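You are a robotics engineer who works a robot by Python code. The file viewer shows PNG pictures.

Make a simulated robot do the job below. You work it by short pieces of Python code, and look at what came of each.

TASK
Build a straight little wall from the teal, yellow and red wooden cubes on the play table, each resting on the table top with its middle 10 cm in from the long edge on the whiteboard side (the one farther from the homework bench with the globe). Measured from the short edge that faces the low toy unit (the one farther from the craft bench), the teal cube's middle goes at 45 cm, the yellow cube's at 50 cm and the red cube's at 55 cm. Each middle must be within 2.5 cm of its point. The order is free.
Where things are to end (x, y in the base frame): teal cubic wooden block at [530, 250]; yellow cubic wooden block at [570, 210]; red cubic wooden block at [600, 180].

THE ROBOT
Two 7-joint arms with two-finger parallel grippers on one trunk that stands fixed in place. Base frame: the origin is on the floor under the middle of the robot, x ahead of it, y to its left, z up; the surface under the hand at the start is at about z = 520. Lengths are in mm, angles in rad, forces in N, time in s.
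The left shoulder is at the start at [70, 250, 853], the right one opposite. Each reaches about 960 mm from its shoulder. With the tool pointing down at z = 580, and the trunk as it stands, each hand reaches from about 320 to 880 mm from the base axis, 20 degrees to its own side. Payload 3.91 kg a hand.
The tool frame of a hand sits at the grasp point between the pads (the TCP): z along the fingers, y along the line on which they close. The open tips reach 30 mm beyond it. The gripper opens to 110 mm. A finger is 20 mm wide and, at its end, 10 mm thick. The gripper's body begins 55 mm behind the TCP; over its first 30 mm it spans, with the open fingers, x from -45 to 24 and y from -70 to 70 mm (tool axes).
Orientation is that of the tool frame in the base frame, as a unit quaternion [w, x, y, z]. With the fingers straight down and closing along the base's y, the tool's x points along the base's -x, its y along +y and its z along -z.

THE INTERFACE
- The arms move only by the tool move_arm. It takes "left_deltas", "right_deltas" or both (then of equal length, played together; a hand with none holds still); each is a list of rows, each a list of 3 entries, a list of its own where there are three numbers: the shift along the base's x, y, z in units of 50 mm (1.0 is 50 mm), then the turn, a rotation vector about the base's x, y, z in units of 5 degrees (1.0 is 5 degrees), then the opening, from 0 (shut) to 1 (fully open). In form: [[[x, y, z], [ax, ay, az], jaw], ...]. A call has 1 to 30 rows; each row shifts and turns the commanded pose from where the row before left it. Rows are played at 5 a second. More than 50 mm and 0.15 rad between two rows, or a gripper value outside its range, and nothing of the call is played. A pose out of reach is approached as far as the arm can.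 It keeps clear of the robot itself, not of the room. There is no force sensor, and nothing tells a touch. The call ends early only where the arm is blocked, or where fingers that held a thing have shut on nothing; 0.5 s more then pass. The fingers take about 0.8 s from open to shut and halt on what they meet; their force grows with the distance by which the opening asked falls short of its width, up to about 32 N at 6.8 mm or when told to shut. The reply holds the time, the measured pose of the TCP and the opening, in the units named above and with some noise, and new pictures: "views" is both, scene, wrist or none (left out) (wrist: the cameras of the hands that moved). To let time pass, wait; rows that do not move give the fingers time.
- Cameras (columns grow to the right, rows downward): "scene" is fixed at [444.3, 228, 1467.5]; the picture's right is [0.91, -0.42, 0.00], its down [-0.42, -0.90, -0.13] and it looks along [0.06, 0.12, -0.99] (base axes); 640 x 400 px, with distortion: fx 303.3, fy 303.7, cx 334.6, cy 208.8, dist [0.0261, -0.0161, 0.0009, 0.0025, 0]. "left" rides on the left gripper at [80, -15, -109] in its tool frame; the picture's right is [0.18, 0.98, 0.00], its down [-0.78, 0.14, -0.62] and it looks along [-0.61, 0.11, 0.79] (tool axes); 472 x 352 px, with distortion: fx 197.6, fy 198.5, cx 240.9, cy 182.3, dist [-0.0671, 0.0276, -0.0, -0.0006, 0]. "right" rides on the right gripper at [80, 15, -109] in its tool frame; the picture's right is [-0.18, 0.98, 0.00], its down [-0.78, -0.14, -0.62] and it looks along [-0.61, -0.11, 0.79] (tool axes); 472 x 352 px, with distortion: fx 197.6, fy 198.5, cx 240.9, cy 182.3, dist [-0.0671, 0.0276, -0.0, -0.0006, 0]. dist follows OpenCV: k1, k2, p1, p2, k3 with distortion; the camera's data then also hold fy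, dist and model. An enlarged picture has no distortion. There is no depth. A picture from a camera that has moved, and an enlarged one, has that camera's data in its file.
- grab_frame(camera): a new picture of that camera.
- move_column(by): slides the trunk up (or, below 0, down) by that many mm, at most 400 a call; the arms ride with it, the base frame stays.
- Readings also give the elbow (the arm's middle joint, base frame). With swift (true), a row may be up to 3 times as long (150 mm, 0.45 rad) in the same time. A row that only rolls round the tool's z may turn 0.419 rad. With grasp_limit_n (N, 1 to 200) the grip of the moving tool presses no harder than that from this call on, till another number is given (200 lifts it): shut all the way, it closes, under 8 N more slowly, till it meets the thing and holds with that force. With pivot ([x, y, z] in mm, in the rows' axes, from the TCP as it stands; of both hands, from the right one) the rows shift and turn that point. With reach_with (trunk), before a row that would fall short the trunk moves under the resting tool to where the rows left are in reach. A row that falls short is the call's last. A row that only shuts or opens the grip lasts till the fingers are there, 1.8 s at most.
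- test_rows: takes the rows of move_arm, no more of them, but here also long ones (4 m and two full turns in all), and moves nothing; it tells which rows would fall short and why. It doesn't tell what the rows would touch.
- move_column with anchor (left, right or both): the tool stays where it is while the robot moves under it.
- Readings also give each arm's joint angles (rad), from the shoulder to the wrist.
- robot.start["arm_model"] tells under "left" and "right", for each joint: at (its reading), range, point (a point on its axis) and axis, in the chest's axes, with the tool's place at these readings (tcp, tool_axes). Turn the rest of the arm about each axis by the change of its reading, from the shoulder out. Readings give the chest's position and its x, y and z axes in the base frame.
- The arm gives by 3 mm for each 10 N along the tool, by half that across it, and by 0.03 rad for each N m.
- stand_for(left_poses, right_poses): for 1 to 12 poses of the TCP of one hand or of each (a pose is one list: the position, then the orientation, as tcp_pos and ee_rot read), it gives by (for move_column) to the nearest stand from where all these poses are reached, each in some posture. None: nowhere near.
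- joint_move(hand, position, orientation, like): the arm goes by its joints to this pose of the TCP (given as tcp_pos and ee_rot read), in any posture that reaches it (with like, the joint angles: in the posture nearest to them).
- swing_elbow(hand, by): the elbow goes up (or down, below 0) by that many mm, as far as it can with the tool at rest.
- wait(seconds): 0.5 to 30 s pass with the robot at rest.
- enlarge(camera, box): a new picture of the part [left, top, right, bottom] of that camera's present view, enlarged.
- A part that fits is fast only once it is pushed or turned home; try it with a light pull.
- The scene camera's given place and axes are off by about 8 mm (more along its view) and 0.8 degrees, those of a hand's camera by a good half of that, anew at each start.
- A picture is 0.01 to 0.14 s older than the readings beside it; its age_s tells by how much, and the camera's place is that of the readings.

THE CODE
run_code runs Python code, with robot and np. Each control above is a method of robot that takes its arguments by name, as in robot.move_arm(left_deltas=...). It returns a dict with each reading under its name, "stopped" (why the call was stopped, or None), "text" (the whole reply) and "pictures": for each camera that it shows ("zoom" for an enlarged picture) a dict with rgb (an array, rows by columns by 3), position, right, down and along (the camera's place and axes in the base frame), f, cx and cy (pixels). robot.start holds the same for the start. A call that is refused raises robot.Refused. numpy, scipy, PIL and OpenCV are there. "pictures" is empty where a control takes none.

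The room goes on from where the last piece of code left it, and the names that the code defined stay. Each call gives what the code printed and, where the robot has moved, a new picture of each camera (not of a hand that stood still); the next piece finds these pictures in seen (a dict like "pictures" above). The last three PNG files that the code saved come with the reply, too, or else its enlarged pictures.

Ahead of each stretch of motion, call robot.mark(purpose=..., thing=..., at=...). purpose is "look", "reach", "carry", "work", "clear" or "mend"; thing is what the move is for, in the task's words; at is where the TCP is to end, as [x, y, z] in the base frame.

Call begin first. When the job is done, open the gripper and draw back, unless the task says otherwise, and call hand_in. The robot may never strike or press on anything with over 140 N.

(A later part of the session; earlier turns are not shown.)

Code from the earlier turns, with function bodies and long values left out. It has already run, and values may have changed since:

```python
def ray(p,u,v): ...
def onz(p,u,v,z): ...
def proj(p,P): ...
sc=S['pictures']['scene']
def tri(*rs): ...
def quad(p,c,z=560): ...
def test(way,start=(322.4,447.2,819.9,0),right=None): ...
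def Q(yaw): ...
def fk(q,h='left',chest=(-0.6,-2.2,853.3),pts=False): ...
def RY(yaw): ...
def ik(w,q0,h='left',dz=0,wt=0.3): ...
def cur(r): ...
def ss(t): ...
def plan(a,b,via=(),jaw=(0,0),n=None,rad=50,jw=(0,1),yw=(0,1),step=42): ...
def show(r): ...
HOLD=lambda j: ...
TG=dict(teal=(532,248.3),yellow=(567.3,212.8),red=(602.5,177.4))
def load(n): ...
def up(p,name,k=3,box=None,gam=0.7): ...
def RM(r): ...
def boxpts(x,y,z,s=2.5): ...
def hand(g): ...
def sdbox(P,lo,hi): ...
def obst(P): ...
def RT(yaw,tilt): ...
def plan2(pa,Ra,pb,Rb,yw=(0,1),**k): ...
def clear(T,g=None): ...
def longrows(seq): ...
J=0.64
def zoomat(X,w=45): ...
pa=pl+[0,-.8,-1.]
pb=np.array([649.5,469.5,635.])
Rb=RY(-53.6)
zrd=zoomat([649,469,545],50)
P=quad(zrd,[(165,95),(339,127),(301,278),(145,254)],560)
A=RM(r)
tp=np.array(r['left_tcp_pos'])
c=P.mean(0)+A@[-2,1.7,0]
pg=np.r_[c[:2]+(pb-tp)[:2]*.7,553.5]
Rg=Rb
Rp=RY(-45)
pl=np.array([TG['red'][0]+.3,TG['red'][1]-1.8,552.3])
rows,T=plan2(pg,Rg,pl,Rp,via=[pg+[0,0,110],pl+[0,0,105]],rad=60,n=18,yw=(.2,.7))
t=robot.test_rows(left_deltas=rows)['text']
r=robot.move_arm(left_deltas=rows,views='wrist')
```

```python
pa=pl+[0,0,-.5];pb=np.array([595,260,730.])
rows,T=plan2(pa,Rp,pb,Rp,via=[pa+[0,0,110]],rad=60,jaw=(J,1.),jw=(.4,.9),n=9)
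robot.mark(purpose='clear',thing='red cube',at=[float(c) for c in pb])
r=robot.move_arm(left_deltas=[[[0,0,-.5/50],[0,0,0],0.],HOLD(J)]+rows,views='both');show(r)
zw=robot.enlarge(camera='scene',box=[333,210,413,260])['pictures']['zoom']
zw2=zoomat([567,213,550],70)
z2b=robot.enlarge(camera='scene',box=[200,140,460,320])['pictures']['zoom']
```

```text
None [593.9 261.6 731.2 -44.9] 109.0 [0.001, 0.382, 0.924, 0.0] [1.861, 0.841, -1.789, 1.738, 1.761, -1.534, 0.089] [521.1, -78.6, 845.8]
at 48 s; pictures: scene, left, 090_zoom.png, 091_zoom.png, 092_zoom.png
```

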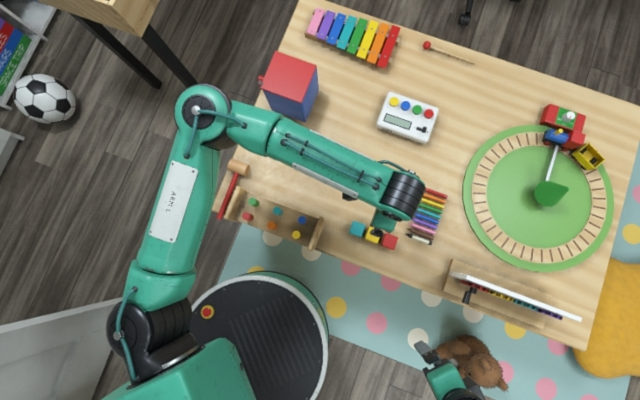

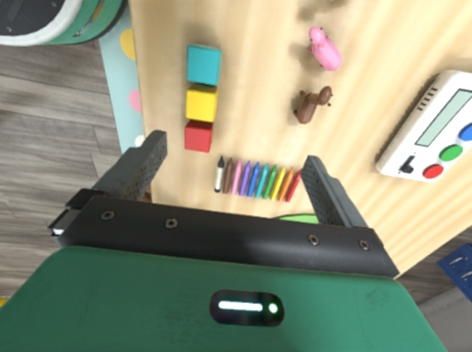

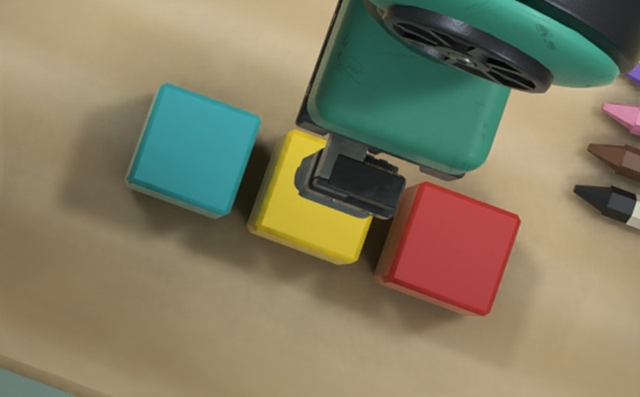

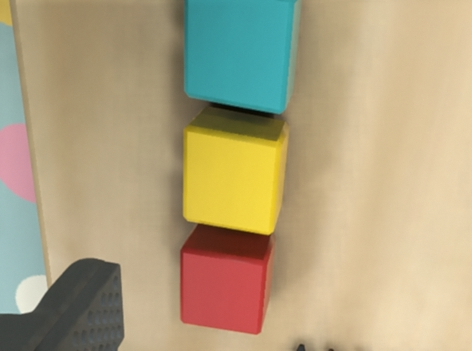

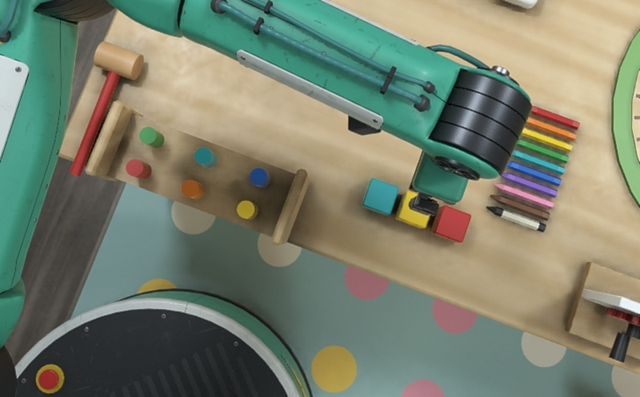

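```python
c0=onz(z2b,58,153,520);c1=onz(sc,587,348,520);u=(c1-c0)/np.linalg.norm(c1-c0);v=np.array([-u[1],u[0],0])
for n,uv in dict(teal=(195,148),yellow=(324,193),red=(454,245)).items():
    X=onz(zw,*uv,560);print(n,'along',round((X-c0)@u),'in',round((X-c0)@v))
for n,uv in dict(teal=(239,48),yellow=(231,181),red=(223,291)).items(): print(n,onz(zw2,*uv,560).round())
```

```text
teal along 450 in 96
yellow along 501 in 96
red along 553 in 95
teal [528. 249. 560.]
yellow [563. 214. 560.]
red [599. 176. 560.]
at 48 s; pictures: none, as the robot has not moved
```

Request:
hand_in()

```text
Handed in.
```

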